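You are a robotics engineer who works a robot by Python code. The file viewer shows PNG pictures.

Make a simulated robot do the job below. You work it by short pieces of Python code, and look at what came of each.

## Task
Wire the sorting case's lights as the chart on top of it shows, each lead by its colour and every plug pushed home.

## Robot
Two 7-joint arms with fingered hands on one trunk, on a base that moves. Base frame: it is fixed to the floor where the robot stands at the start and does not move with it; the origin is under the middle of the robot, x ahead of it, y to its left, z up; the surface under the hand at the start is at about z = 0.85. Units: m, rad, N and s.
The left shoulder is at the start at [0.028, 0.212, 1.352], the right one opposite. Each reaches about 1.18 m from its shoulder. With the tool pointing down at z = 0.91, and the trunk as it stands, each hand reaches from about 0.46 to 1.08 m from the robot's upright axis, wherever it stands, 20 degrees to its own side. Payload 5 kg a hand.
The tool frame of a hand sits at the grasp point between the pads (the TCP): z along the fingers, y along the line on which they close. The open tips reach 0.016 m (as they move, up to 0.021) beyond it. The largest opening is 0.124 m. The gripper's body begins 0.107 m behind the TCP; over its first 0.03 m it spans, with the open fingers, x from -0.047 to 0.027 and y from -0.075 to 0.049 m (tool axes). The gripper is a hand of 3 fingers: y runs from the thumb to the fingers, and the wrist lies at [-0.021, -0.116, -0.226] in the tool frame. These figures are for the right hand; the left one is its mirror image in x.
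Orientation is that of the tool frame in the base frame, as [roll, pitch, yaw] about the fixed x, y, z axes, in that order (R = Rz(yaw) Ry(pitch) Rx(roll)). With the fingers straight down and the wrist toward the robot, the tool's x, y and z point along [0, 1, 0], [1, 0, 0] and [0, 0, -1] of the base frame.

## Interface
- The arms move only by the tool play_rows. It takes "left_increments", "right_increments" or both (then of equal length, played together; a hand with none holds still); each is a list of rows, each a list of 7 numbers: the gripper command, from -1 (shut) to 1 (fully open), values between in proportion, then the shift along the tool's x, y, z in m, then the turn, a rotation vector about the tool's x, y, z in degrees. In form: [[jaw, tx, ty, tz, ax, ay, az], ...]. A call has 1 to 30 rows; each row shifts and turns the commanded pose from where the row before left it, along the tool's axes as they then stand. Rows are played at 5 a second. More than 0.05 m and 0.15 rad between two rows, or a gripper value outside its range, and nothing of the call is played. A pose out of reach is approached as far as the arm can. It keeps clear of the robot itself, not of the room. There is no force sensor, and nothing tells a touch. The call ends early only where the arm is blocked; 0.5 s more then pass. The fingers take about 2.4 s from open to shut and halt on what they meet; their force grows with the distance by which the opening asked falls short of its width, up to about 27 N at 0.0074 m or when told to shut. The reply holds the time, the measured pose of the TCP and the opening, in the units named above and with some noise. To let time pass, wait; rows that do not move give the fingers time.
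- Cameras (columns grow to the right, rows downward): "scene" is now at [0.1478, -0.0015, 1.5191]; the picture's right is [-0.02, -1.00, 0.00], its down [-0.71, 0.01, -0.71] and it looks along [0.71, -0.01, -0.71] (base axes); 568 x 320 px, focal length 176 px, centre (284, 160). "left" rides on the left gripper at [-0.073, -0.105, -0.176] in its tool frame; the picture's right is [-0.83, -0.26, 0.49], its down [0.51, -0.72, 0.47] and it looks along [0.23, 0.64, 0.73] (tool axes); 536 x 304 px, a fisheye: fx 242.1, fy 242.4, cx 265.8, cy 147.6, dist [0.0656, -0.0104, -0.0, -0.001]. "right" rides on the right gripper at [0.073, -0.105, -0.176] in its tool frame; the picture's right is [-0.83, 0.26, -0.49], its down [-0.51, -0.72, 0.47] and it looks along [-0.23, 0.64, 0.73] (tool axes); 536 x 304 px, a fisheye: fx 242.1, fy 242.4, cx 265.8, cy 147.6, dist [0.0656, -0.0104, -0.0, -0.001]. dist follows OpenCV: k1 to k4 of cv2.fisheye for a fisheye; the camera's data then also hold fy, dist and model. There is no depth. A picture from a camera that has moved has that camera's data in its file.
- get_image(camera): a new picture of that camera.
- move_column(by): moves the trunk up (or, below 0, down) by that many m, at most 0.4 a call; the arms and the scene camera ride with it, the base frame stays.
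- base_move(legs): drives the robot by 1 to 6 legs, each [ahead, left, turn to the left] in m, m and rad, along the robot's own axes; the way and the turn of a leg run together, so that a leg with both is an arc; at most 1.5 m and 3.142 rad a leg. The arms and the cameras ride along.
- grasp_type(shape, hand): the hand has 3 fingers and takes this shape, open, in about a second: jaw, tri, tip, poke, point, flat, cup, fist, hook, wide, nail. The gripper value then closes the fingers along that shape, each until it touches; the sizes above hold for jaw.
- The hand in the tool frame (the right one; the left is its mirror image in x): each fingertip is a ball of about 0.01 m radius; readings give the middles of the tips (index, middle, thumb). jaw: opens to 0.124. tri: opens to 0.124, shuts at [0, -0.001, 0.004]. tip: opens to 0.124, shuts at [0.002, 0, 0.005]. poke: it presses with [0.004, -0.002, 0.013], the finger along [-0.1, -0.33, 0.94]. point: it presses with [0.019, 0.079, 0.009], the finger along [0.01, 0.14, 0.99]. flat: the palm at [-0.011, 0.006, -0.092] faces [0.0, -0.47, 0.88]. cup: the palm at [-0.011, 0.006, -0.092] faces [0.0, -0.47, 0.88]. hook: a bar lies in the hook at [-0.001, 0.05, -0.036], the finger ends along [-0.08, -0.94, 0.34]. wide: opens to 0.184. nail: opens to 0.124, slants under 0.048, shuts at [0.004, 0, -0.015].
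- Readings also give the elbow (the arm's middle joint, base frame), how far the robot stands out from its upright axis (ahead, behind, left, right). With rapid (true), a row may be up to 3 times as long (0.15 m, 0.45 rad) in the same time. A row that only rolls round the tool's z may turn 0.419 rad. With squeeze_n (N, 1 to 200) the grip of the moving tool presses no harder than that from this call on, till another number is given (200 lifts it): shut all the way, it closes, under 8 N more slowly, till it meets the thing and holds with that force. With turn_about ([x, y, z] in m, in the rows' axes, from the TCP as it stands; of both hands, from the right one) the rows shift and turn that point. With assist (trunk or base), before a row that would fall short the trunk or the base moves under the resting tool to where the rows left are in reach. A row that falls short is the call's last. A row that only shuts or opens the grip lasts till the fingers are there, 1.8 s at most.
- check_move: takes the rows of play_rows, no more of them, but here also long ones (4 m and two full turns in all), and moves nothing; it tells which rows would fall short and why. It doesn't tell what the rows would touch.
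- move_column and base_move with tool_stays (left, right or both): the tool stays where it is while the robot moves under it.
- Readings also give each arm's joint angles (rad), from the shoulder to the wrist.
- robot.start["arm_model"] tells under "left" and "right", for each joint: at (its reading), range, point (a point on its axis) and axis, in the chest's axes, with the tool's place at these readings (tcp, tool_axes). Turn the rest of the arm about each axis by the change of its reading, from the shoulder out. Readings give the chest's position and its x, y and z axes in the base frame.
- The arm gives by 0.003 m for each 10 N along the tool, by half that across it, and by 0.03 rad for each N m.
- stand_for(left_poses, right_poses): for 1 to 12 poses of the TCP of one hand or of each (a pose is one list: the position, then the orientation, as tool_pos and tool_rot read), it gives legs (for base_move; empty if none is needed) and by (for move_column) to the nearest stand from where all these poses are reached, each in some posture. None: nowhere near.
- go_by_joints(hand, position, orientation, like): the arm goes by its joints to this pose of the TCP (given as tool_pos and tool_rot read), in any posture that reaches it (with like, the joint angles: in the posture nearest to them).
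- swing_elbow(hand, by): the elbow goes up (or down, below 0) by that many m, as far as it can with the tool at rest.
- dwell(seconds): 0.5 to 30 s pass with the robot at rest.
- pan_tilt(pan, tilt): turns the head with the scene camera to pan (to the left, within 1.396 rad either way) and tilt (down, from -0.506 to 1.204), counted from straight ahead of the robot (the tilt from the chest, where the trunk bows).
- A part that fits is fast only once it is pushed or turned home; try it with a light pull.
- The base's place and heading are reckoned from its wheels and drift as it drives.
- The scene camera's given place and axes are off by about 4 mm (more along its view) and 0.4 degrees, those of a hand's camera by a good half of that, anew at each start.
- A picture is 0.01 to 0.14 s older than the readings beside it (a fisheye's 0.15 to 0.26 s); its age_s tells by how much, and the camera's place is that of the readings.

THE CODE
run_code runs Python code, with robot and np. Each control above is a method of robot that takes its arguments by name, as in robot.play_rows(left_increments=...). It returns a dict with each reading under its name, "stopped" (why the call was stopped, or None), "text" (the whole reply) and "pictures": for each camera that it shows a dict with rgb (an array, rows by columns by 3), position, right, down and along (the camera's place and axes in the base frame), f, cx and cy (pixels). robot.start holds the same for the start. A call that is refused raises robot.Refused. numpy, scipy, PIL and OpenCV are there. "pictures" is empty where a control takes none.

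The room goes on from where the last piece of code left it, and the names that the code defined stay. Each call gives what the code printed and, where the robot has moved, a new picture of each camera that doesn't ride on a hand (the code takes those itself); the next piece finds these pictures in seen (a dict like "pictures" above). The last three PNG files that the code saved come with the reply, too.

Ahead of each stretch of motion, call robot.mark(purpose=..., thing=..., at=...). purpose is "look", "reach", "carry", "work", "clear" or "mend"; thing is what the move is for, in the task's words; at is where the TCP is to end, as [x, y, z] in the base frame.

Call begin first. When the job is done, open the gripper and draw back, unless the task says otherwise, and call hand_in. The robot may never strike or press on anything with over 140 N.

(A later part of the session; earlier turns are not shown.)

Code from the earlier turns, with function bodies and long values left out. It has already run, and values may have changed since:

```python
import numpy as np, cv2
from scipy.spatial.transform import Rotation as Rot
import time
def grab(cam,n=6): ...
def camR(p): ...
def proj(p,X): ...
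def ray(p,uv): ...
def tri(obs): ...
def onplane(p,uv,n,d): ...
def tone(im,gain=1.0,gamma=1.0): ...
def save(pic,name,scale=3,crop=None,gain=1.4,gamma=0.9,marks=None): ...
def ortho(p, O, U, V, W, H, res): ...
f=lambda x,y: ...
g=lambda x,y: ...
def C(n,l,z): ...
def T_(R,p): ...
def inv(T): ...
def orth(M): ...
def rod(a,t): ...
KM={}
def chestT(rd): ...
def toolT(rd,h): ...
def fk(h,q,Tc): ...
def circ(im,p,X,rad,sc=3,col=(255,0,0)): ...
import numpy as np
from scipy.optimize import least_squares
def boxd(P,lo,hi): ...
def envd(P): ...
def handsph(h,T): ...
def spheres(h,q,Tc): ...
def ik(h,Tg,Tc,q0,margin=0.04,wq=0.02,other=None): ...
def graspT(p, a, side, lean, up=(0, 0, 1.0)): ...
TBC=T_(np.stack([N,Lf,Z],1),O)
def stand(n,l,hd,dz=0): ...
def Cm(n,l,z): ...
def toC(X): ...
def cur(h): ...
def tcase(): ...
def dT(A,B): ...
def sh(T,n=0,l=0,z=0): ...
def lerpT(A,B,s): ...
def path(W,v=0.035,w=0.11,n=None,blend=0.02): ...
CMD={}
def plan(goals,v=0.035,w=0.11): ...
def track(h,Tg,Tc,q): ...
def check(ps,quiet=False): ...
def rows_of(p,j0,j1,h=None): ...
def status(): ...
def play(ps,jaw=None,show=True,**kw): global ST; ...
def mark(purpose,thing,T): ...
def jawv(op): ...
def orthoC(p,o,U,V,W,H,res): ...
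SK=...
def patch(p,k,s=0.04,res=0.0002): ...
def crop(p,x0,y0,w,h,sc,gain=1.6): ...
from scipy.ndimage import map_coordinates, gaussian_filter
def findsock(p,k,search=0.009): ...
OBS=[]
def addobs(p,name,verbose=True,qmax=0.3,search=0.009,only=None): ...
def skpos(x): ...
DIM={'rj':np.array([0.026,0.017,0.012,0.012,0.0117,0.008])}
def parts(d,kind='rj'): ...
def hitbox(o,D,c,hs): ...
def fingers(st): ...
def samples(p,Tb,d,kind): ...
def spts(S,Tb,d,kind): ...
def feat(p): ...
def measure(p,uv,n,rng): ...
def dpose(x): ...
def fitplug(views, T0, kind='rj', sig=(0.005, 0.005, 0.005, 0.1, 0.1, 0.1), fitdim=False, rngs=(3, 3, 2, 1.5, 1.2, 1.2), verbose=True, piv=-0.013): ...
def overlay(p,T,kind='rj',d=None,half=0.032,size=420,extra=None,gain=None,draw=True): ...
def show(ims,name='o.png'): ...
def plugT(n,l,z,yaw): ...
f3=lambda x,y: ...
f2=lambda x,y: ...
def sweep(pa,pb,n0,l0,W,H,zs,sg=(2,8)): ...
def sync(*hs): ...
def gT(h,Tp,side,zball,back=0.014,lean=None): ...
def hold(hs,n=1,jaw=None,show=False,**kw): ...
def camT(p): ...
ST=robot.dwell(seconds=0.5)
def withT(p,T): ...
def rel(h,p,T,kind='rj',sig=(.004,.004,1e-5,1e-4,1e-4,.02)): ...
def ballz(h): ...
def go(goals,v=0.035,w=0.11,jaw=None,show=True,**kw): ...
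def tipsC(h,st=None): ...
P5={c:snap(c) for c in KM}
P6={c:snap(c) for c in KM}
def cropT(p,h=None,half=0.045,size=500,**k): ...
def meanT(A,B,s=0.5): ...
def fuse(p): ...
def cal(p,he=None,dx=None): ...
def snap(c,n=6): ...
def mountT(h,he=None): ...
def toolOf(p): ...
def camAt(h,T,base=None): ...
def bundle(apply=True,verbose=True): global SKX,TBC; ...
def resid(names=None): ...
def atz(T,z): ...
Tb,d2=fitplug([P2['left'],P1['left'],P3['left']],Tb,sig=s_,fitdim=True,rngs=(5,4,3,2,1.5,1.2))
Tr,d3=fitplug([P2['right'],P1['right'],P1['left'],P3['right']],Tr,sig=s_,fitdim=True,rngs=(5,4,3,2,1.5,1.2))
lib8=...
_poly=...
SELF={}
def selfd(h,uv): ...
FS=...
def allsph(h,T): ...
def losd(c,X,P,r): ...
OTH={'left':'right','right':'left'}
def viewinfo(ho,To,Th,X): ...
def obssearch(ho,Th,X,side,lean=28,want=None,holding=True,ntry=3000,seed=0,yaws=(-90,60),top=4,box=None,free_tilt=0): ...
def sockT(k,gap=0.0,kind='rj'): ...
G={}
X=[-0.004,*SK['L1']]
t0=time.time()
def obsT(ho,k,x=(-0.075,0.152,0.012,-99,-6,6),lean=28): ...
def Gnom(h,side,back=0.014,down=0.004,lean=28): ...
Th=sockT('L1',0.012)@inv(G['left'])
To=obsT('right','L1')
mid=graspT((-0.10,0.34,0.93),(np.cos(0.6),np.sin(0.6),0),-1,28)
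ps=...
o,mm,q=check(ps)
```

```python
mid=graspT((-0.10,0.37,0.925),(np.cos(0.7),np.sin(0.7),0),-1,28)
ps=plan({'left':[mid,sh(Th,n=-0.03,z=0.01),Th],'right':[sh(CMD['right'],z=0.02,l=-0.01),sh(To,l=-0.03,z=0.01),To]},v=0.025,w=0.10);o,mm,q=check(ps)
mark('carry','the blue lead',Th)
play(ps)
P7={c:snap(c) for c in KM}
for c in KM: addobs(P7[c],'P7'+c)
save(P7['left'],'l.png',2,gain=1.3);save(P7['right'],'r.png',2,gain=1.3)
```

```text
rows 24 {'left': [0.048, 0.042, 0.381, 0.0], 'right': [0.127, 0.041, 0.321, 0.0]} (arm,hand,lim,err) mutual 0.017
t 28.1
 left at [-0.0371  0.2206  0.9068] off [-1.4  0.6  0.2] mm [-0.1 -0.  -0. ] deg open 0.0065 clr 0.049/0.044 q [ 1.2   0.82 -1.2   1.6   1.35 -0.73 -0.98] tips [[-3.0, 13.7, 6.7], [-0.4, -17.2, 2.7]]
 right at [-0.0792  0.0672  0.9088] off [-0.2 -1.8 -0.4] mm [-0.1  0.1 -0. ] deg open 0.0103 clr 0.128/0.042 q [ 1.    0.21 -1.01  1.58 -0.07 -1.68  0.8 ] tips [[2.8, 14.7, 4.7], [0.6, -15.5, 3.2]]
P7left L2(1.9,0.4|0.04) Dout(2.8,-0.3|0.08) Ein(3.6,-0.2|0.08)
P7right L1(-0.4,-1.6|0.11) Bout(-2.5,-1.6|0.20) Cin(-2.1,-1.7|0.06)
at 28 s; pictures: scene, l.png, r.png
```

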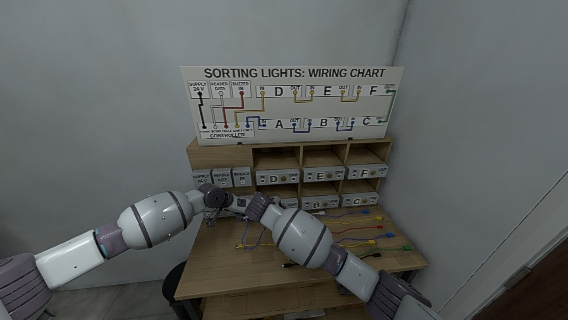

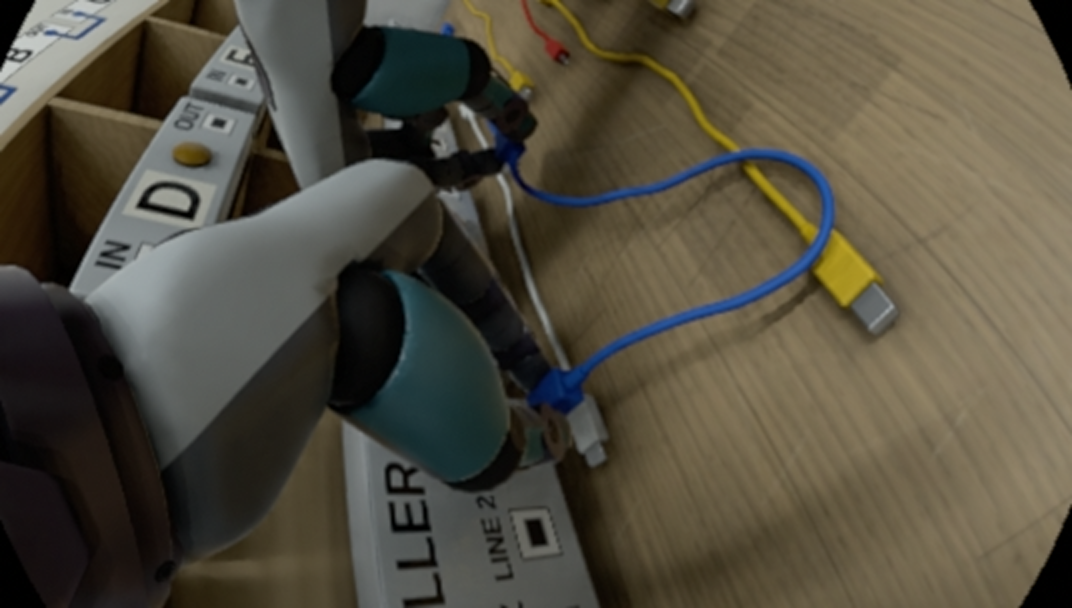

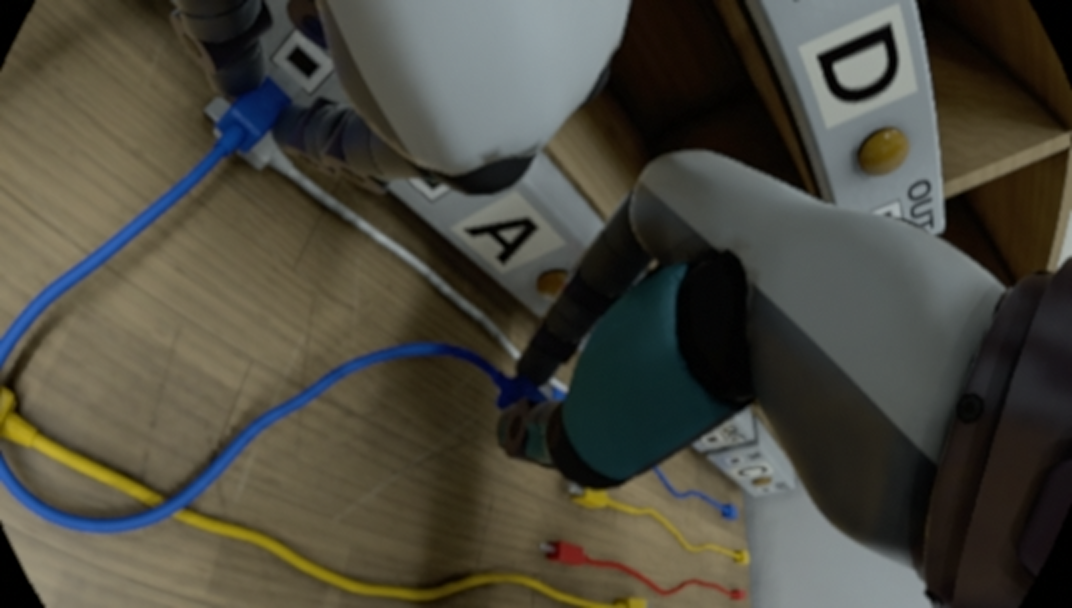

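```python
bundle();resid(['P7left','P7right'])
T0=toolOf(P7['left'])@G['left']
T=fitplug([P7['left'],P7['right']],T0,sig=(.004,.003,.004,.15,.15,.15),rngs=(5,4,3,2,1.5,1.2))
def sockpts(k,w=0.013,hh=0.009):
    l,z=SK[k];return [(0,l+a*w/2,z+b*hh/2) for a in(-1,1) for b in(-1,1)]
print('tip-socket',((T@[0.011,0,0,1])[:3]-[0,*SK['L1']])*1e3)
show([overlay(P7[c],T,size=600,extra=sockpts('L1'),half=0.035) for c in KM])
```

```text
rms px 0.041 pose dev [0.61 0.66 0.51 0.5  0.39 0.33] tip [ 0.3 -0.1  1.5  1. ]
HE [-1.1 -0.6 -0.2  0.6 -1.7 -0.9 -0.5  0.7  3.9  0.1  4.5  2.1] sd [0.6 0.5 0.6 1.3 1.  1.2 0.6 0.5 0.7 1.2 0.9 1.1]
case [ 0.6  0.2 -0.4] sk [-0.0, 220.0, 143.9, 897.0, 1077.1, 221.0, 49.0, 232.9, 86.1, -0.1, -0.3] sdz 0.7
P7left [-0.  -0.6  0.3  0.5  0.1  0.1] L2(-0.0,-0.0) Dout(-0.0,0.0) Ein(0.1,-0.0)
P7right [ 0.4 -1.  -0.3  0.3  0.3  0.2] L1(0.0,-0.0) Bout(-0.1,-0.0) Cin(0.1,0.0)
plug [-0.0271  0.2204  0.8957] rpy [ 3.2  0.7 -3.1] d [-2.3 -0.1 -1. ] [ 3.3  0.6 -3.2] sd [0.21 0.17 0.17] [0.9 0.7 0.9] n [29, 57] rms 0.43 
tip-socket [-16.09866768  -1.1709837   -1.30454137]
at 28 s; pictures: o.png
```

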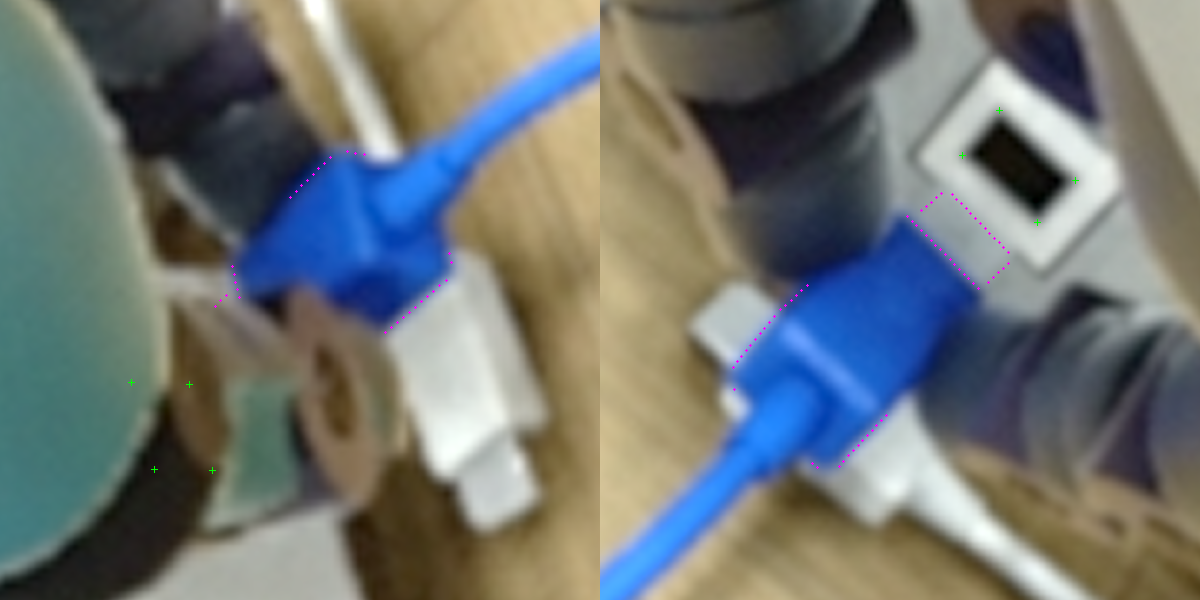

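```python
lib9='''
CNT=[10]
def localize(p,name=None,verbose=False,only=None,search=0.006):
    raw=p.get('raw',p);got=[]
    for k in (only or SK):
        if k in USED: continue
        o=findsock(cal(raw),k,search)
        if o and o['qual']<0.17 and o['ctr']<0.75 and abs(o['l']-SK[k][0])<search and abs(o['z']-SK[k][1])<search: got.append(o)
    if got:
        X=np.array([Cm(0,*SK[o['k']]) for o in got]);uv=np.array([o['uv'] for o in got])
        s=least_squares(lambda y:np.r_[(proj(cal(raw,dx=y*1e-3),X)-uv).ravel()/0.1,y[:3]*1e-3/0.0006,y[3:]*1e-3/0.0007],np.zeros(6),loss='soft_l1',f_scale=2.5);raw['dx']=s.x*1e-3
        if name:
            for o in got: OBS.append(dict(p=raw,k=o['k'],uv=o['uv'],name=name))
        if verbose: print(raw['cam'],[o['k'] for o in got],s.x.round(1),'res %.2f'%(np.abs(s.fun[:-6]).max()*0.1))
    elif verbose: print(raw['cam'],'no sockets')
    return cal(raw)
USED=set()
def look(verbose=True,keep=True):
    CNT[0]+=1;return {c:localize(snap(c),'V%d%s'%(CNT[0],c) if keep else None,verbose) for c in KM}
def tipoff(T,k,kind='rj'): return (((T@[DIM[kind][3],0,0,1])[:3]-[0,*SK[k]])*1e3).round(2)
'''
exec(lib9)
Tp=T;goal=sockT('L1',0.003)
new=goal@inv(Tp)@CMD['left']
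mark('carry','the blue lead',new)
go({'left':[new]},v=0.006,w=0.04)
V=look()
T=fitplug([V['left'],V['right']],goal,sig=(.002,.002,.002,.05,.05,.05),rngs=(3,2,1.5,1.2));print(tipoff(T,'L1'))
show([overlay(V[c],T,size=600,extra=sockpts('L1'),half=0.03) for c in KM])
```

```text
t 29.5
 left at [-0.0247  0.2203  0.9079] off [-1.3 -0.1  0.2] mm [-0.3 -0.3  0.1] deg open 0.0065 clr 0.046/0.031 q [ 1.18  0.81 -1.17  1.58  1.36 -0.67 -0.96] tips [[-3.0, 13.7, 6.7], [-0.4, -17.2, 2.7]]
 right at [-0.0798  0.0669  0.9086] off [-0.2 -1.8 -0.6] mm [-0.1  0.1 -0. ] deg open 0.0103 clr 0.128/0.043 q [ 1.    0.21 -1.01  1.58 -0.07 -1.68  0.8 ] tips [[2.8, 14.7, 4.7], [0.6, -15.5, 3.2]]
left ['L2', 'Dout', 'Ein'] [ 0.2  0.3 -0.2 -0.   0.  -0.1] res 0.04
right ['Ain', 'Cin'] [ 0.5 -0.9 -0.2  0.2  0.2  0.1] res 0.02
plug [-0.0142  0.2197  0.8972] rpy [-0.4 -3.4 -2. ] d [-0.1 -0.8 -0.4] [-0.5 -3.4 -2. ] sd [0.22 0.08 0.16] [0.9 0.6 0.4] n [34, 59] rms 0.64 
[-3.18 -1.6   0.98]
at 30 s; pictures: scene, o.png
```

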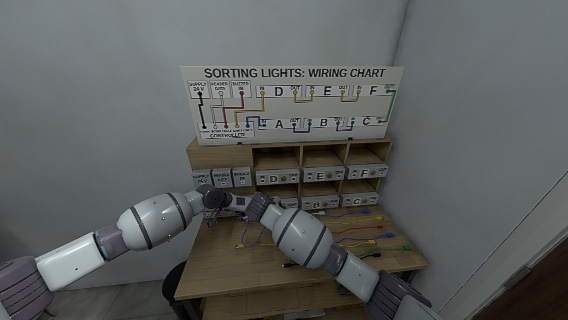

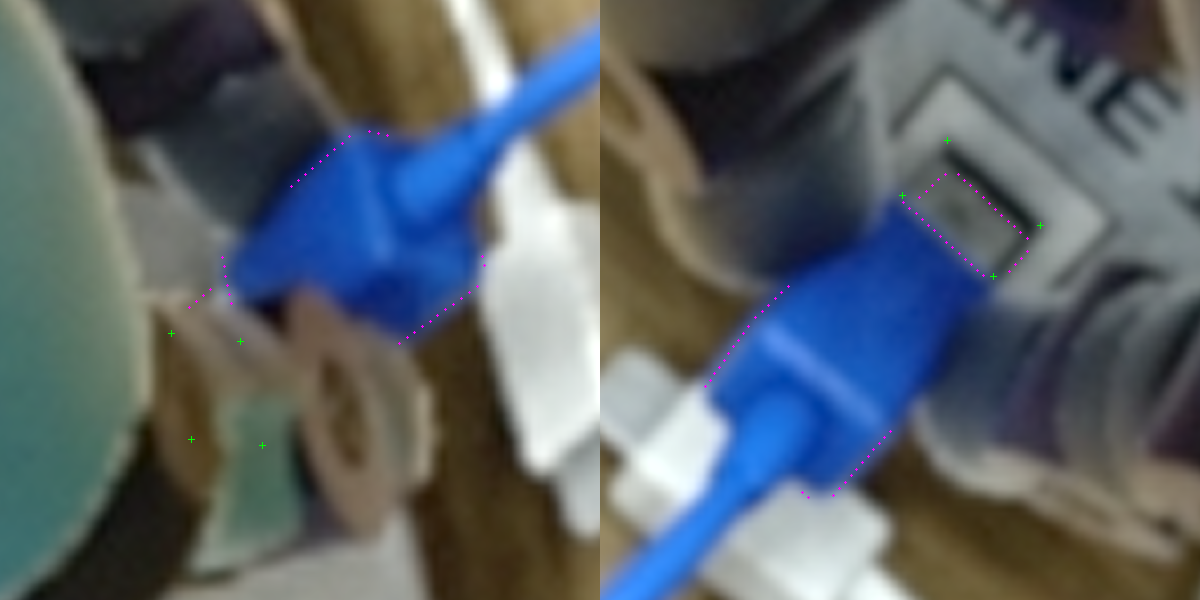

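```python
lib10='''
HUE={'blue':(-0.5,-0.2,0.7),'yellow':(0.35,0.3,-0.65),'red':(0.8,-0.4,-0.4),'green':(-0.6,0.7,-0.1)}
def cfeat(p,col):
    raw=p.get('raw',p);key='cf'+col
    if key not in raw:
        im=raw['rgb'].astype(np.float32)
        if col in HUE:
            v=np.array(HUE[col],np.float32);v-=v.mean();v/=np.linalg.norm(v);f=im@v
        else: f=im.mean(2)*(1 if col in('white','lum') else -1)
        raw[key]=f.astype(np.float32)
    return raw[key]
def measure2(p,uv,n,rng,col):
    F=cfeat(p,col);s=np.arange(-rng-0.5,rng+0.51,0.25);t=np.stack([-n[:,1],n[:,0]],1);pr=0
    for k in(-0.6,0,0.6):
        Q=uv[:,None]+s[None,:,None]*n[:,None]+k*t[:,None];pr=pr+cv2.remap(F,Q[...,0].astype(np.float32),Q[...,1].astype(np.float32),cv2.INTER_CUBIC)/3
    g=pr[:,:-4]-pr[:,4:];s=s[2:-2]
    if col=='any': g=np.abs(g)
    gw=np.minimum(g,25+0.2*g)*np.exp(-s**2/(2*(rng*0.9)**2))
    pk=np.zeros_like(g,bool);pk[:,1:-1]=(g[:,1:-1]>=g[:,:-2])&(g[:,1:-1]>g[:,2:]);i=np.clip((gw*pk).argmax(1),1,len(s)-2);r=np.arange(len(i))
    a,b,c=g[r,i-1],g[r,i],g[r,i+1];off=s[i]+0.25*np.clip(0.5*(a-c)/(a-2*b+c-1e-9),-1,1)
    inb=(uv[:,0]>3)&(uv[:,0]<532)&(uv[:,1]>3)&(uv[:,1]<300)
    return off,np.clip((b-2)/7,0,1)*pk[r,i]*inb
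def fit2(views,T0,col,kind='rj',sig=(.003,.003,.003,.04,.04,.04),rngs=(4,3,2,1.5,1.2),verbose=True,piv=-0.013,wm=0.0,fitdim=False,vsig=0.0002):
    d0=DIM[kind];V=[(cal(v),np.eye(4)) if isinstance(v,dict) else (cal(v[0]),v[1]) for v in views]
    x=np.zeros(12+3*len(V));sig=np.r_[sig,[0.002 if fitdim else 1e-6]*6,[vsig]*(3*len(V))];Pv=T_(np.eye(3),[piv,0,0])
    TT=lambda x:T0@Pv@dpose(x)@inv(Pv)
    def TV(x,i): return TBC@sh(V[i][1]@TT(x),*x[12+3*i:15+3*i])
    for rng in rngs:
        M=[]
        for i,(p,G_) in enumerate(V):
            S=[s for s in samples(p,TV(x,i),d0+x[6:12],kind) if s[0]==0 or wm>0]
            if len(S)<3: continue
            uv=proj(p,spts(S,TV(x,i),d0+x[6:12],kind));n=np.array([s[3] for s in S]);off,w=measure2(p,uv,n,rng,col);j=np.array([s[0] for s in S])==1
            if j.any():
                o2,w2=measure2(p,uv,n,rng,'any');off[j]=o2[j];w[j]=w2[j]*wm
            M.append((p,i,S,n,uv+off[:,None]*n,w))
        WW=1.0
        def res(y): return np.concatenate([w*((proj(p,spts(S,TV(y*sig,i),d0+(y*sig)[6:12],kind))-tg)*n).sum(1)/0.4 for p,i,S,n,tg,w in M])
        y=x/sig
        for it in range(3):
            e=res(y);J=np.stack([(res(y+1e-3*np.eye(len(y))[k])-e)/1e-3 for k in range(len(y))],1);ww=1/(1+(e/max(1,rng/1.5))**2);H=J.T@(J*ww[:,None])+np.eye(len(y));y=y-np.linalg.solve(H,J.T@(ww*e)+y)
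        x=y*sig
    T=TT(x);sd=np.sqrt(np.diag(np.linalg.inv(H)))*sig
    if verbose: print('plug',T[:3,3].round(4),'rpy',Rot.from_matrix(T[:3,:3]).as_euler('xyz',degrees=True).round(1),'d',(x[:3]*1e3).round(1),'sd',(sd[:3]*1e3).round(1),np.degrees(sd[3:6]).round(1),'n',[int((m[5]>.3).sum()) for m in M],'mad px %.2f'%(np.median(np.abs(e[e!=0]))*0.4),((d0+x[6:12])*1e3).round(1) if fitdim else '')
    return (T,d0+x[6:12]) if fitdim else T
SLOT={'rj':(0.0126,0.0088),'hd':(0.0135,0.005),'dc':(0.0062,0.0062),'aj':(0.0042,0.0042)}
def topview(p,k,T=None,kind='rj',size=500):
    p=cal(p);l,z=SK[k];zt=z+DIM[kind][5]/2;W=0.06;res=W/size;im=orthoC(p,(0.016,l+W/2,zt),(0,-1,0),(-1,0,0),W,W,res);im=tone(im,235/max(40,np.percentile(im,99)),0.75).copy();c=toC(p['position'])
    def px(X):
        X=np.array(X,float);Y=c+(X-c)*(zt-c[2])/(X[2]-c[2]);return (int(round((l+W/2-Y[1])/res)),int(round((0.016-Y[0])/res)))
    for X in sockpts(k,*SLOT[kind]): cv2.drawMarker(im,px(X),(0,255,0),cv2.MARKER_CROSS,7,1)
    if T is not None:
        d=DIM[kind]
        for X in [(d[3],s*d[4]/2,d[5]/2) for s in(-1,1)]+[(x,s*d[1]/2,d[2]/2) for s in(-1,1) for x in(0,-d[0])]: cv2.drawMarker(im,px((T@np.r_[X,1])[:3]),(255,0,255),cv2.MARKER_TILTED_CROSS,7,1)
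    return im
'''
exec(lib10)
for VV,Tq in((P7,Tp),(V,goal)):
    T=fit2([VV['left'],VV['right']],Tq,'blue');print(tipoff(T,'L1'),(inv(toolOf(VV['left']))@T)[:3,3]*1e3)
    T_2,d=fit2([VV['left'],VV['right']],Tq,'blue',fitdim=True);print(tipoff(T_2,'L1'))
show([overlay(V['left'],T,size=500,half=0.03),overlay(V['right'],T,size=500,half=0.03),topview(V['right'],'L1',T)])
```

```text
plug [-0.027   0.2206  0.8957] rpy [ 5.   0.6 -2.6] d [ 0.1  0.1 -0. ] sd [0.4 0.2 0.4] [0.7 0.8 0.9] n [29, 46] mad px 0.10 
[-16.02  -0.89  -1.27] [ 4.30808738 -0.33336658 14.31368737]
plug [-0.0276  0.2207  0.8961] rpy [ 4.1  0.6 -2.7] d [-0.5  0.2  0.4] sd [0.7 0.3 0.4] [0.8 1.5 1.1] n [30, 52] mad px 0.09 [25.2 15.2 13.4 11.  11.5  8. ]
[-16.58  -0.79  -0.86]
plug [-0.014   0.2198  0.8968] rpy [-0.3 -1.  -1.9] d [ 0.  -0.7 -0.3] sd [0.4 0.2 0.3] [0.8 0.9 0.9] n [30, 42] mad px 0.19 
[-2.99 -1.54  0.12] [ 4.45817104  0.58691602 14.35894093]
plug [-0.0136  0.2211  0.8967] rpy [ 1.9 -0.7  1.4] d [ 0.4 -0.2 -0.3] sd [0.8 0.3 0.4] [0.9 1.6 1.2] n [29, 51] mad px 0.14 [25.6 15.8 13.1 11.  11.5  8. ]
[-2.65  0.4  -0.  ]
at 30 s; pictures: o.png
```

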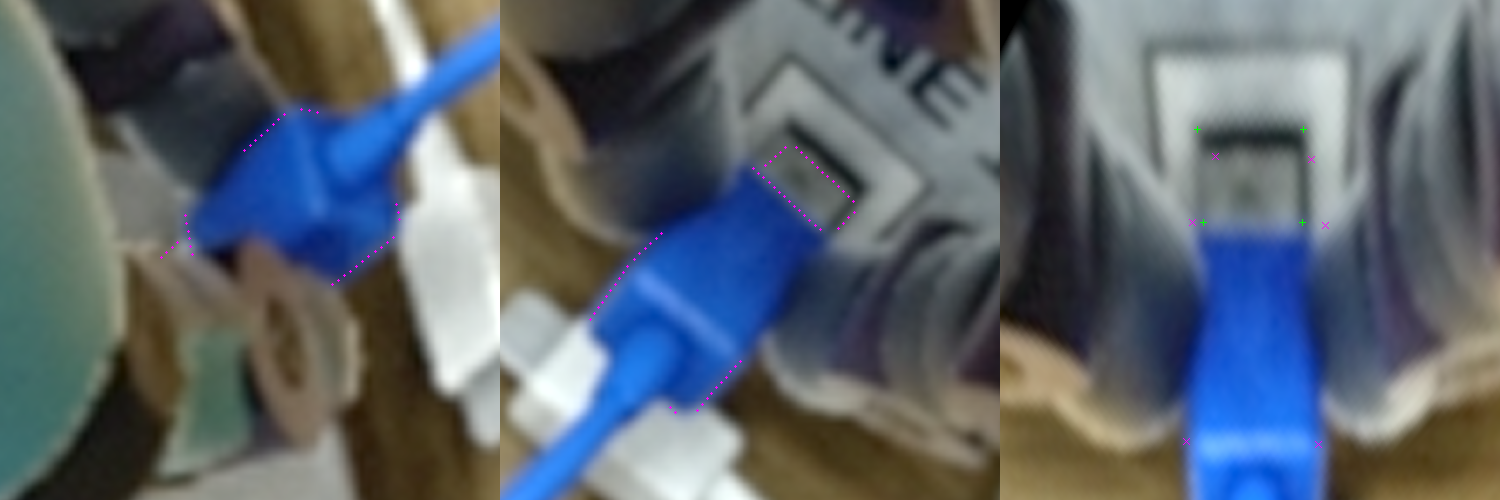

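```python
DIM['rj']=np.array([0.0255,0.0158,0.0132,0.012,0.0115,0.008])
new=sh(CMD['left'],n=0.005,l=-0.0003)
mark('work','the blue lead',sh(new,n=0.011))
go({'left':[new]},v=0.003)
V=look()
T=fit2([V['left'],V['right']],sh(T_2,n=0.005),'blue');print(tipoff(T,'L1'),(inv(toolOf(V['left']))@T)[:3,3]*1e3)
show([overlay(V['left'],T,size=500,half=0.03),topview(V['right'],'L1',T)])
```

```text
t 30.7
 left at [-0.0217  0.2187  0.9061] off [-3.4 -1.4 -1.6] mm [-0.3 -0.3  0.1] deg open 0.0065 clr 0.041/0.026 q [ 1.18  0.81 -1.17  1.57  1.37 -0.67 -0.97] tips [[-3.0, 13.7, 6.7], [-1.1, -16.4, 2.6]]
 right at [-0.0799  0.067   0.9087] off [-0.3 -1.8 -0.5] mm [-0.1  0.1 -0. ] deg open 0.0127 clr 0.128/0.042 q [ 1.    0.21 -1.01  1.58 -0.07 -1.68  0.8 ] tips [[2.1, 15.8, 4.4], [-1.1, -14.2, 2.9]]
left ['L2', 'Dout', 'Ein'] [-0.8  0.4 -0.9  0.1 -0.7 -0.6] res 0.06
right ['Ain', 'Cin'] [ 0.5 -0.8 -0.2  0.2  0.2  0.1] res 0.02
plug [-0.0109  0.221   0.8968] rpy [ 1.7 -0.5  3.8] d [-2.3 -0.5  0.1] sd [0.4 0.2 0.3] [0.7 0.8 0.8] n [30, 43] mad px 0.11 
[1.04 0.87 0.02] [ 4.26113393 -1.60541158 13.77891009]
at 31 s; pictures: scene, o.png
```

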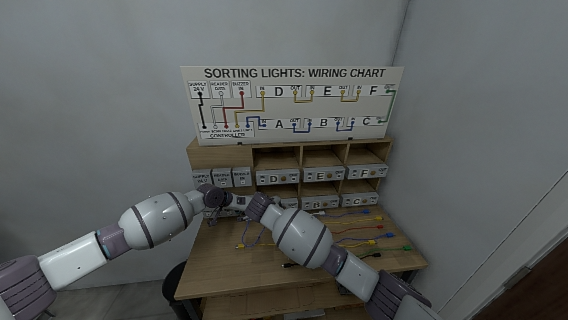

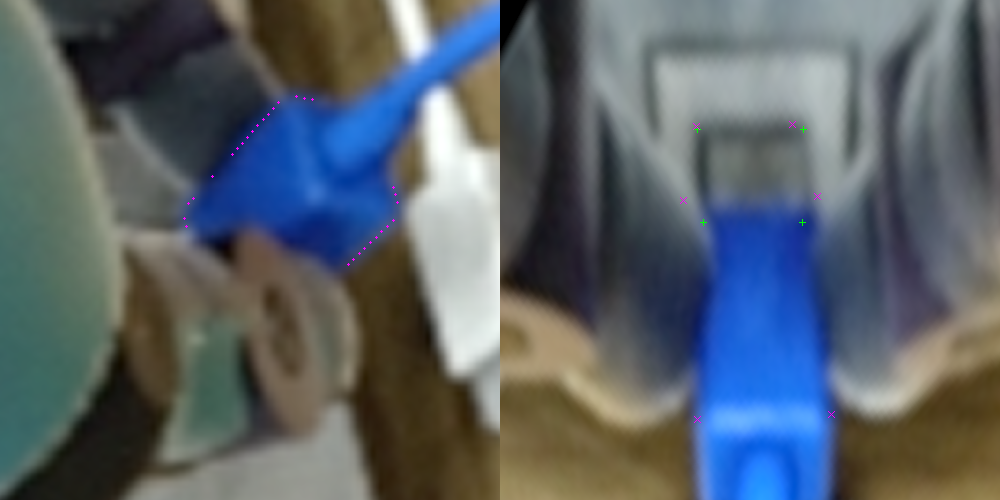

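```python
go({'left':[sh(CMD['left'],n=0.004)]},v=0.003)
V=look(keep=False)
T=fit2([V['left'],V['right']],sh(T,n=0.002),'blue');print(tipoff(T,'L1'),(inv(toolOf(V['left']))@T)[:3,3]*1e3)
show([overlay(V['left'],T,size=500,half=0.03),topview(V['right'],'L1',T)])
```

```text
t 32.0
 left at [-0.0163  0.2205  0.906 ] off [-1.9  0.4 -1.7] mm [-0.2 -0.2  0. ] deg open 0.0075 clr 0.037/0.022 q [ 1.19  0.8  -1.19  1.55  1.38 -0.67 -0.99] tips [[-3.0, 13.7, 6.7], [-1.4, -15.8, 2.7]]
 right at [-0.0801  0.0669  0.9086] off [-0.5 -1.8 -0.6] mm [-0.1  0.1 -0. ] deg open 0.0127 clr 0.128/0.042 q [ 1.    0.21 -1.01  1.58 -0.07 -1.68  0.8 ] tips [[2.1, 15.8, 4.4], [-1.1, -14.2, 2.9]]
left ['L2', 'Din', 'Dout', 'Ein'] [-0.5  0.3 -0.9  0.5 -0.3 -0.3] res 0.07
right ['Ain', 'Cin'] [ 0.6 -1.  -0.4  0.1  0.2  0.2] res 0.03
plug [-0.0069  0.2221  0.8973] rpy [ 0.7 -0.1  4.2] d [2.1 0.8 0.5] sd [0.4 0.2 0.3] [0.7 0.9 0.8] n [30, 43] mad px 0.11 
[5.04 2.02 0.43] [ 3.56842697 -1.70678777 13.14548024]
at 32 s; pictures: scene, o.png
```

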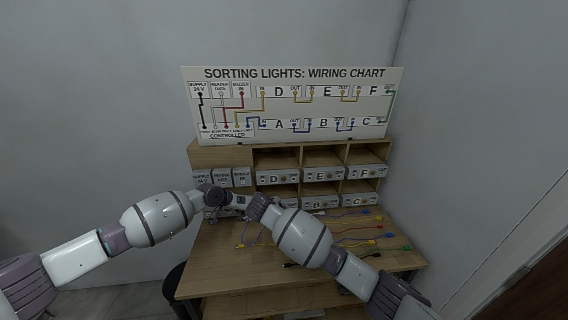

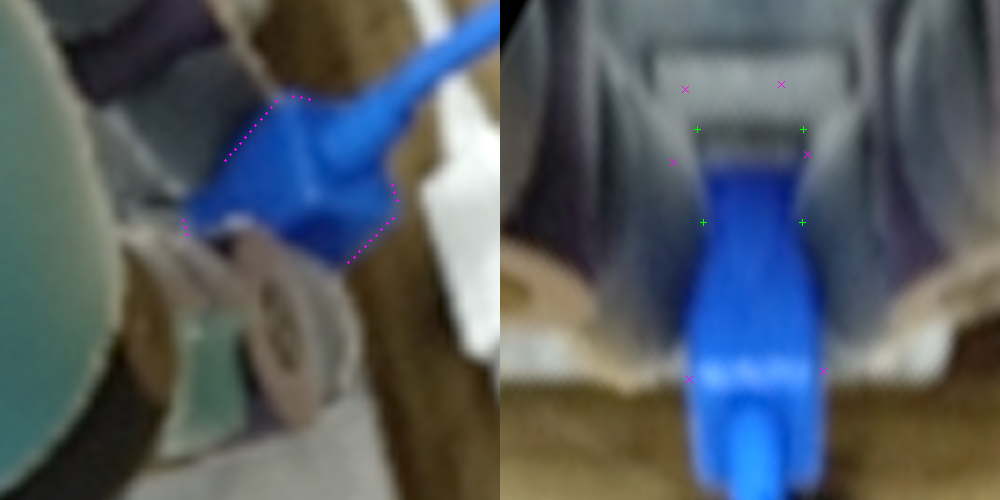

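```python
go({'left':[sh(CMD['left'],n=0.009)]},v=0.003)
V=look(keep=False)
T=fit2([V['left'],V['right']],sockT('L1',-0.011),'blue');print(tipoff(T,'L1'),(inv(toolOf(V['left']))@T)[:3,3]*1e3)
show([overlay(V['left'],T,size=500,half=0.03),topview(V['right'],'L1',T)])
```

```text
t 33.8
 left at [-0.0127  0.2199  0.9068] off [-7.3 -0.2 -0.9] mm [-0.1 -0.4  0.1] deg open 0.0065 clr 0.032/0.017 q [ 1.2   0.79 -1.18  1.53  1.4  -0.68 -1.  ] tips [[-3.0, 12.9, 6.1], [-2.0, -17.2, 3.8]]
 right at [-0.0804  0.0682  0.9114] off [-0.8 -0.5  2.2] mm [-0.2  0.   0. ] deg open 0.0127 clr 0.130/0.044 q [ 1.    0.21 -1.01  1.58 -0.07 -1.68  0.8 ] tips [[2.1, 15.8, 4.4], [-1.1, -14.2, 2.9]]
left ['L2', 'Din', 'Dout', 'Ein'] [-0.3  0.   0.1  0.4 -0.2 -0.4] res 0.07
right ['Ain', 'Cin'] [-0.3  0.3  0.1 -0.3 -0.4  0.4] res 0.04
plug [-0.0038  0.2199  0.8973] rpy [-1.1  0.5  1.7] d [-2.8 -1.4  0.6] sd [0.4 0.2 0.3] [0.9 0.9 1. ] n [27, 49] mad px 0.12 
[ 8.23 -0.67  0.34] [ 2.38453509 -0.39159236 13.50615258]
at 34 s; pictures: scene, o.png
```

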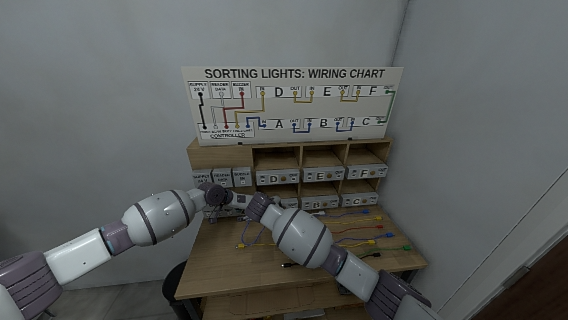

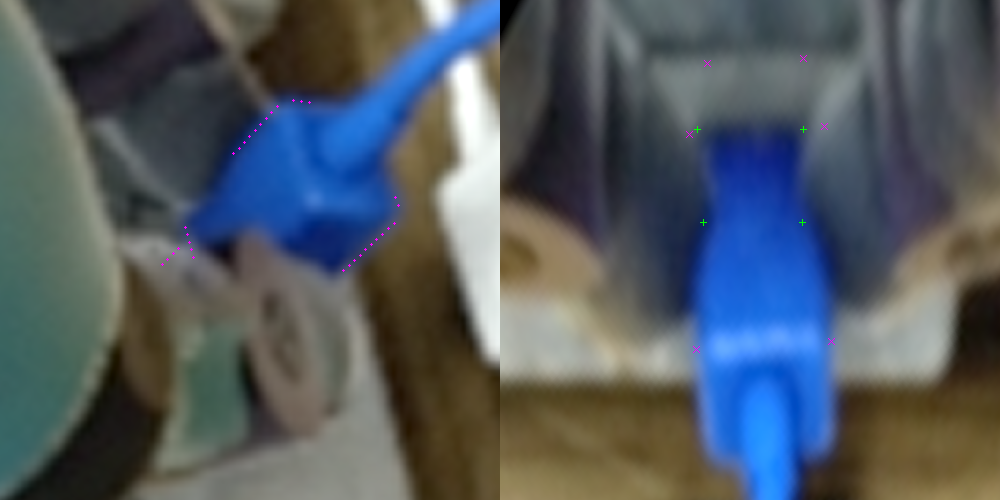

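```python
Tin=T
go({'left':[sh(CMD['left'],n=-0.009)]},v=0.004)
V=look(keep=False)
T=fit2([V['left'],V['right']],Tin,'blue');print(tipoff(T,'L1'),(inv(toolOf(V['left']))@T)[:3,3]*1e3,toolOf(V['left'])[:3,3])
show([overlay(V['left'],T,size=500,half=0.03),topview(V['right'],'L1',T)])
```

```text
t 35.2
 left at [-0.0141  0.2215  0.9061] off [ 0.3  1.4 -1.6] mm [-0.3 -0.2 -0. ] deg open 0.0057 clr 0.036/0.020 q [ 1.19  0.8  -1.18  1.55  1.38 -0.67 -0.99] tips [[-3.4, 13.9, 6.2], [0.1, -17.3, 3.9]]
 right at [-0.0802  0.0678  0.9091] off [-0.6 -0.9 -0.1] mm [-0.1  0.   0. ] deg open 0.0103 clr 0.128/0.043 q [ 1.    0.21 -1.01  1.58 -0.07 -1.68  0.8 ] tips [[3.0, 15.6, 5.7], [0.9, -15.6, 2.3]]
left ['L2', 'Din', 'Dout', 'Ein'] [-0.9 -0.3 -0.4  0.5 -0.2  0.2] res 0.06
right ['Ain', 'Bout', 'Cin'] [-0.1  0.1  0.7 -0.2 -0.6  0.7] res 0.09
plug [-0.0038  0.2205  0.8967] rpy [-0.  -0.6 -0.2] d [ 0.1  1.  -0.8] sd [0.4 0.2 0.4] [0.8 0.9 1. ] n [30, 41] mad px 0.08 
[ 8.25 -0.47 -0.01] [ 4.11740031 -0.04725093 13.80852523] [-0.01395561  0.22055471  0.90692251]
at 35 s; pictures: scene, o.png
```

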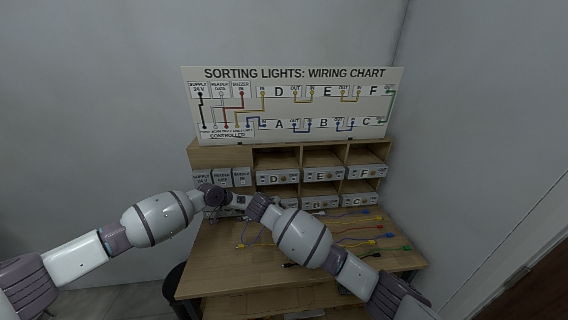

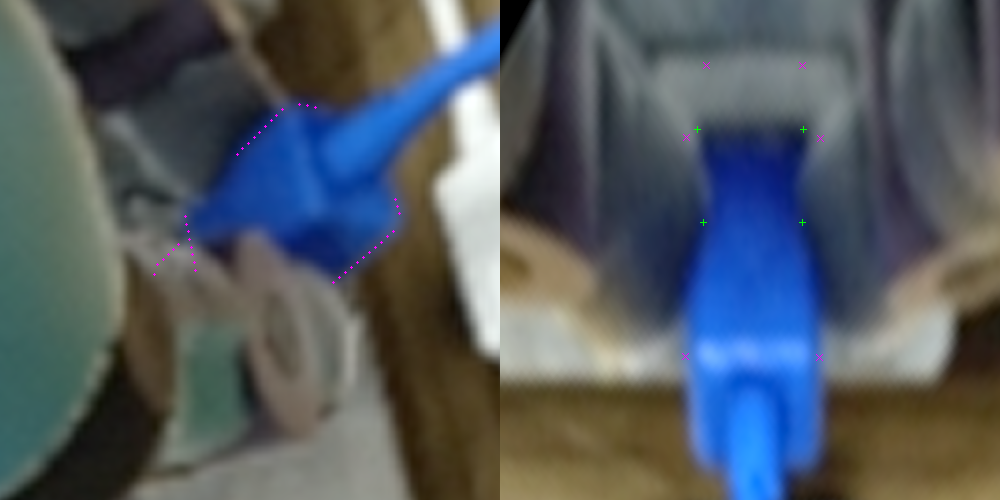

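```python
mark('work','the blue lead',CMD['left'])
hold(['left'],1,jaw={'left':jawv(0.024)})
go({'left':[sh(CMD['left'],n=-0.0055,z=-0.002)]},v=0.004,show=False)
Va=look(keep=False,verbose=False)
T=fit2([Va['left'],Va['right']],Tin,'blue');print(tipoff(T,'L1'))
hold(['left'],1,jaw={'left':-1})
go({'left':[sh(CMD['left'],n=0.0075)]},v=0.003)
V=look(keep=False,verbose=False)
T2=fit2([V['left'],V['right']],sh(Tin,n=0.002),'blue');print(tipoff(T2,'L1'),(inv(toolOf(V['left']))@T2)[:3,3]*1e3,toolOf(V['left'])[:3,3])
show([topview(Va['right'],'L1',T),overlay(V['left'],T2,size=500,half=0.03),topview(V['right'],'L1',T2)])
```

```text
plug [-0.004   0.2212  0.8967] rpy [ 0.5 -1.   0. ] d [-0.2  1.7 -0.9] sd [0.4 0.2 0.3] [0.8 0.7 0.4] n [39, 77] mad px 0.18 
[8.02 0.22 0.08]
t 40.4
 left at [-0.018   0.2196  0.9052] off [-5.6 -0.5 -0.5] mm [-0.1 -0.3  0.1] deg open 0.0116 clr 0.038/0.023 q [ 1.18  0.8  -1.18  1.55  1.38 -0.67 -0.99] tips [[-3.6, 13.7, 4.8], [-2.5, -15.2, 3.3]]
 right at [-0.081   0.0683  0.9096] off [-1.4 -0.4  0.4] mm [-0.1  0.   0. ] deg open 0.0104 clr 0.129/0.044 q [ 1.    0.21 -1.01  1.58 -0.07 -1.68  0.8 ] tips [[3.0, 15.6, 5.7], [0.9, -15.6, 2.3]]
plug [-0.0027  0.2203  0.897 ] rpy [-1.2 -0.9  2.9] d [-0.9  0.2 -0.6] sd [0.4 0.2 0.4] [1.1 0.9 0.8] n [17, 38] mad px 0.08 
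[ 9.31 -0.01  0.33] [ 9.39881757 -0.04849537 14.80415479] [-0.01795279  0.2200027   0.90563899]
at 41 s; pictures: scene, o.png
```

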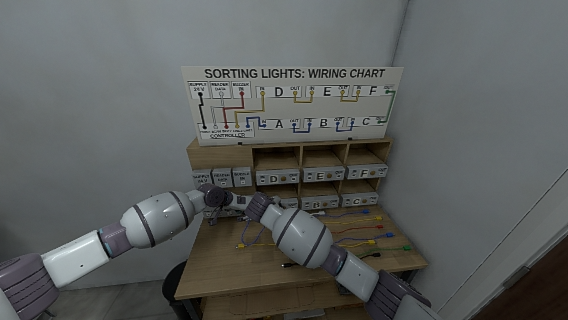

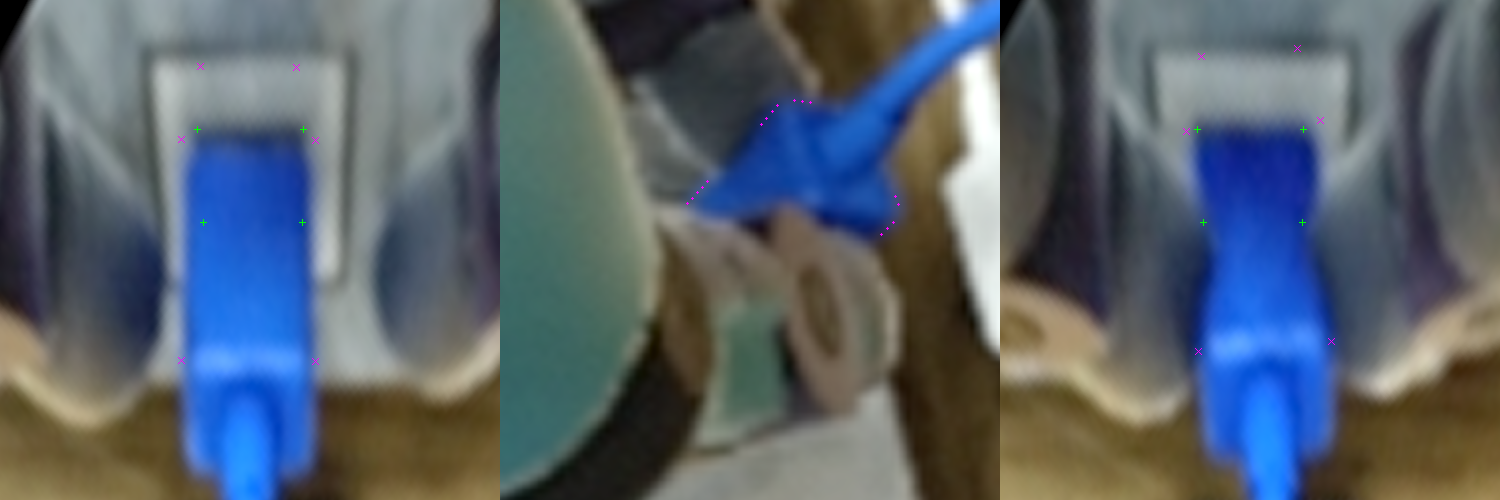

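```python
go({'left':[sh(CMD['left'],n=-0.0105)]},v=0.004)
V=look(keep=False,verbose=False)
T2=fit2([V['left'],V['right']],Tin,'blue');print(tipoff(T2,'L1'),(inv(toolOf(V['left']))@T2)[:3,3]*1e3,toolOf(V['left'])[:3,3],CMD['left'][:3,3])
show([overlay(V['left'],T2,size=500,half=0.03),topview(V['right'],'L1',T2)])
```

```text
t 41.5
 left at [-0.0204  0.2218  0.905 ] off [ 2.5  1.7 -0.7] mm [-0.1  0.1 -0.2] deg open 0.0107 clr 0.041/0.024 q [ 1.18  0.81 -1.18  1.57  1.36 -0.66 -0.97] tips [[-3.9, 13.3, 4.6], [0.9, -15.6, 3.2]]
 right at [-0.0789  0.0695  0.9085] off [ 0.7  0.7 -0.7] mm [-0.1  0.  -0. ] deg open 0.0104 clr 0.129/0.041 q [ 1.    0.21 -1.01  1.58 -0.07 -1.68  0.8 ] tips [[2.3, 16.8, 5.5], [0.2, -15.8, 2.8]]
plug [-0.0026  0.2205  0.8968] rpy [ 1.1 -0.6  0.3] d [ 1.2  0.9 -0.8] sd [0.5 0.2 0.4] [1.  0.8 0.6] n [17, 38] mad px 0.09 
[ 9.37 -0.38  0.  ] [10.20841466  0.69885457 15.14066016] [-0.01887707  0.22082894  0.90512173] [-0.02289108  0.22009549  0.90572742]
at 42 s; pictures: scene, o.png
```

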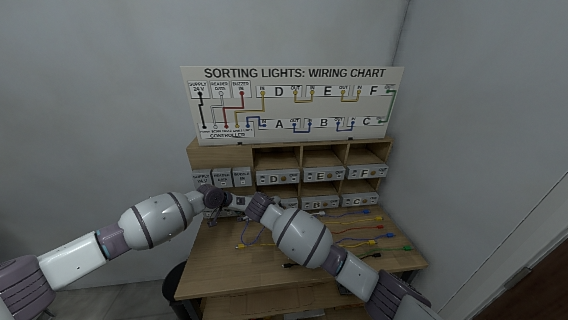

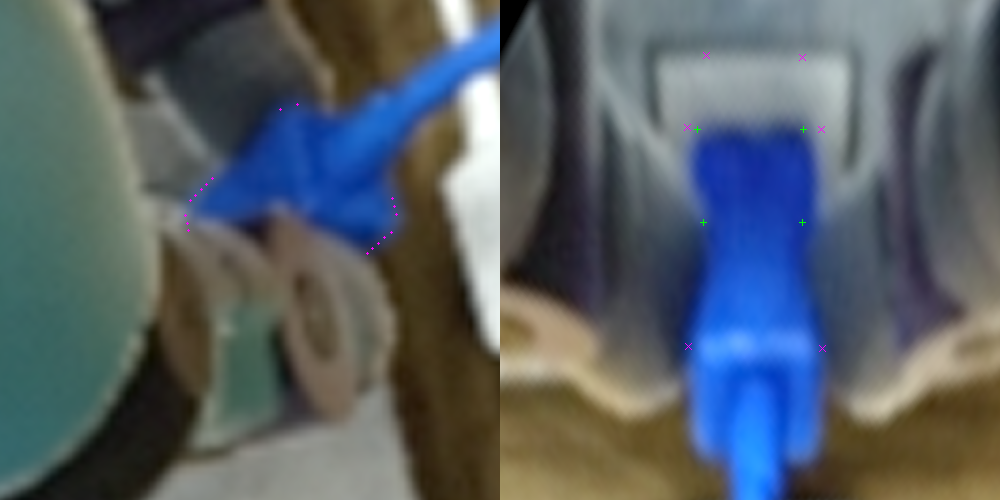

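```python
USED.add('L1')
mark('clear','the blue lead',sh(CMD['left'],n=-0.02,z=0.04))
go({'left':[sh(CMD['left'],n=0.0035)]},v=0.004,show=False)
hold(['left'],1,jaw={'left':jawv(0.028)})
T=fit2([V['right']],toolOf(V['right'])@Gnom('right',1,0.018,0.004),'blue',sig=(.003,.001,.001,.03,.03,.03));G['right']=inv(toolOf(V['right']))@T
Th=sockT('Ain',0.008)@inv(G['right']);To=obsT('left','Ain')
L0=CMD['left'];R0=CMD['right']
def yawed(T,deg,**k): 
    T=sh(T,**k);T[:3,:3]=Rot.from_euler('z',deg,degrees=True).as_matrix()@T[:3,:3];return T
ps=plan({'left':[sh(L0,n=-0.012,z=0.03),yawed(L0,30,n=-0.04,l=0.08,z=0.045),sh(To,l=0.03,z=0.02),To],'right':[yawed(R0,45,l=-0.005,z=0.012),sh(Th,n=-0.03,l=-0.02,z=0.01),Th]},v=0.025,w=0.10);o,mm,q=check(ps);print(q)
print(viewinfo('left',To,Th,[-0.004,*SK['Ain']]))
```

```text
plug [-0.082   0.0505  0.898 ] rpy [  5.9   6.4 -98.9] d [-0.3  0.4 -0.1] sd [0.9 0.7 0.8] [1.7 1.7 1.6] n [12] mad px 0.08 
rows 26 {'left': [0.041, 0.025, 0.31, 0.0], 'right': [0.051, 0.042, 0.324, 0.0]} (arm,hand,lim,err) mutual 0.034
{'left': array([ 0.94800693,  0.60949723, -0.9413807 ,  1.78539644,  0.08132879,
       -1.69690016,  0.92760342]), 'right': array([ 1.29255145,  0.4205448 , -1.30603207,  1.42555555,  1.3016303 ,
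       -0.76759125, -1.00212792])}
{'uv': array([381.20172924,  37.52604837]), 'free': np.float64(37.52604675292969), 'los': np.float64(0.0018469738307520384), 'dist': np.float64(0.21917551887244732), 'dir': array([-0.77940639,  0.0076981 ,  0.6264714 ])}
at 44 s; pictures: scene
```

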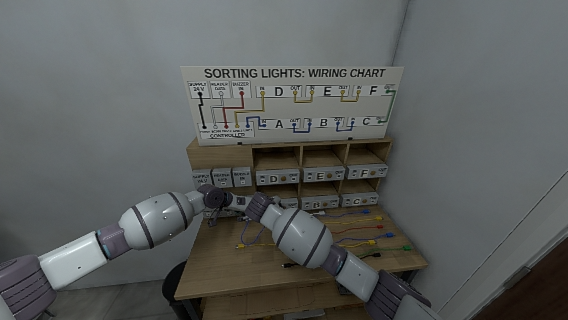

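```python
mark('carry','the blue lead',Th)
play(ps)
V=look()
T=fit2([V['left'],V['right']],toolOf(V['right'])@G['right'],'blue',rngs=(5,4,3,2,1.5,1.2));print(tipoff(T,'Ain'),(inv(toolOf(V['right']))@T)[:3,3]*1e3)
show([overlay(V['right'],T,size=450,half=0.03),overlay(V['left'],T,size=450,half=0.03),topview(V['left'],'Ain',T,size=450)])
save(V['left'],'l.png',2,gain=1.3)
```

```text
t 49.6
 left at [-0.0795  0.296   0.908 ] off [-0.5  0.1 -1. ] mm [ 0.  -0.1  0.3] deg open 0.0276 clr 0.130/0.029 q [ 0.95  0.61 -0.94  1.79  0.09 -1.69  0.92] tips [[-2.6, 23.1, 5.3], [0.7, -24.7, 4.5]]
 right at [-0.0393  0.144   0.9061] off [-0.4 -0.4  0.6] mm [-0.2  0.   0.2] deg open 0.0107 clr 0.052/0.045 q [ 1.29  0.42 -1.29  1.43  1.3  -0.78 -1.  ] tips [[2.3, 16.8, 5.5], [1.7, -15.1, 3.0]]
left ['L2', 'DATA'] [ 0.5  0.3  0.3 -0.2  0.2  0.1] res 0.02
right ['SUP', 'DATA'] [ 0.2  1.2  0.3 -0.5 -0.   0.4] res 0.05
plug [-0.0198  0.1447  0.8965] rpy [-2.  -0.   0.7] d [ 0.3  1.5 -0.6] sd [0.5 0.2 0.5] [1.5 1.4 0.9] n [41, 12] mad px 0.12 
[-7.79  0.88 -0.47] [-12.65657345   0.942609    17.16847163]
at 50 s; pictures: scene, o.png, l.png
```

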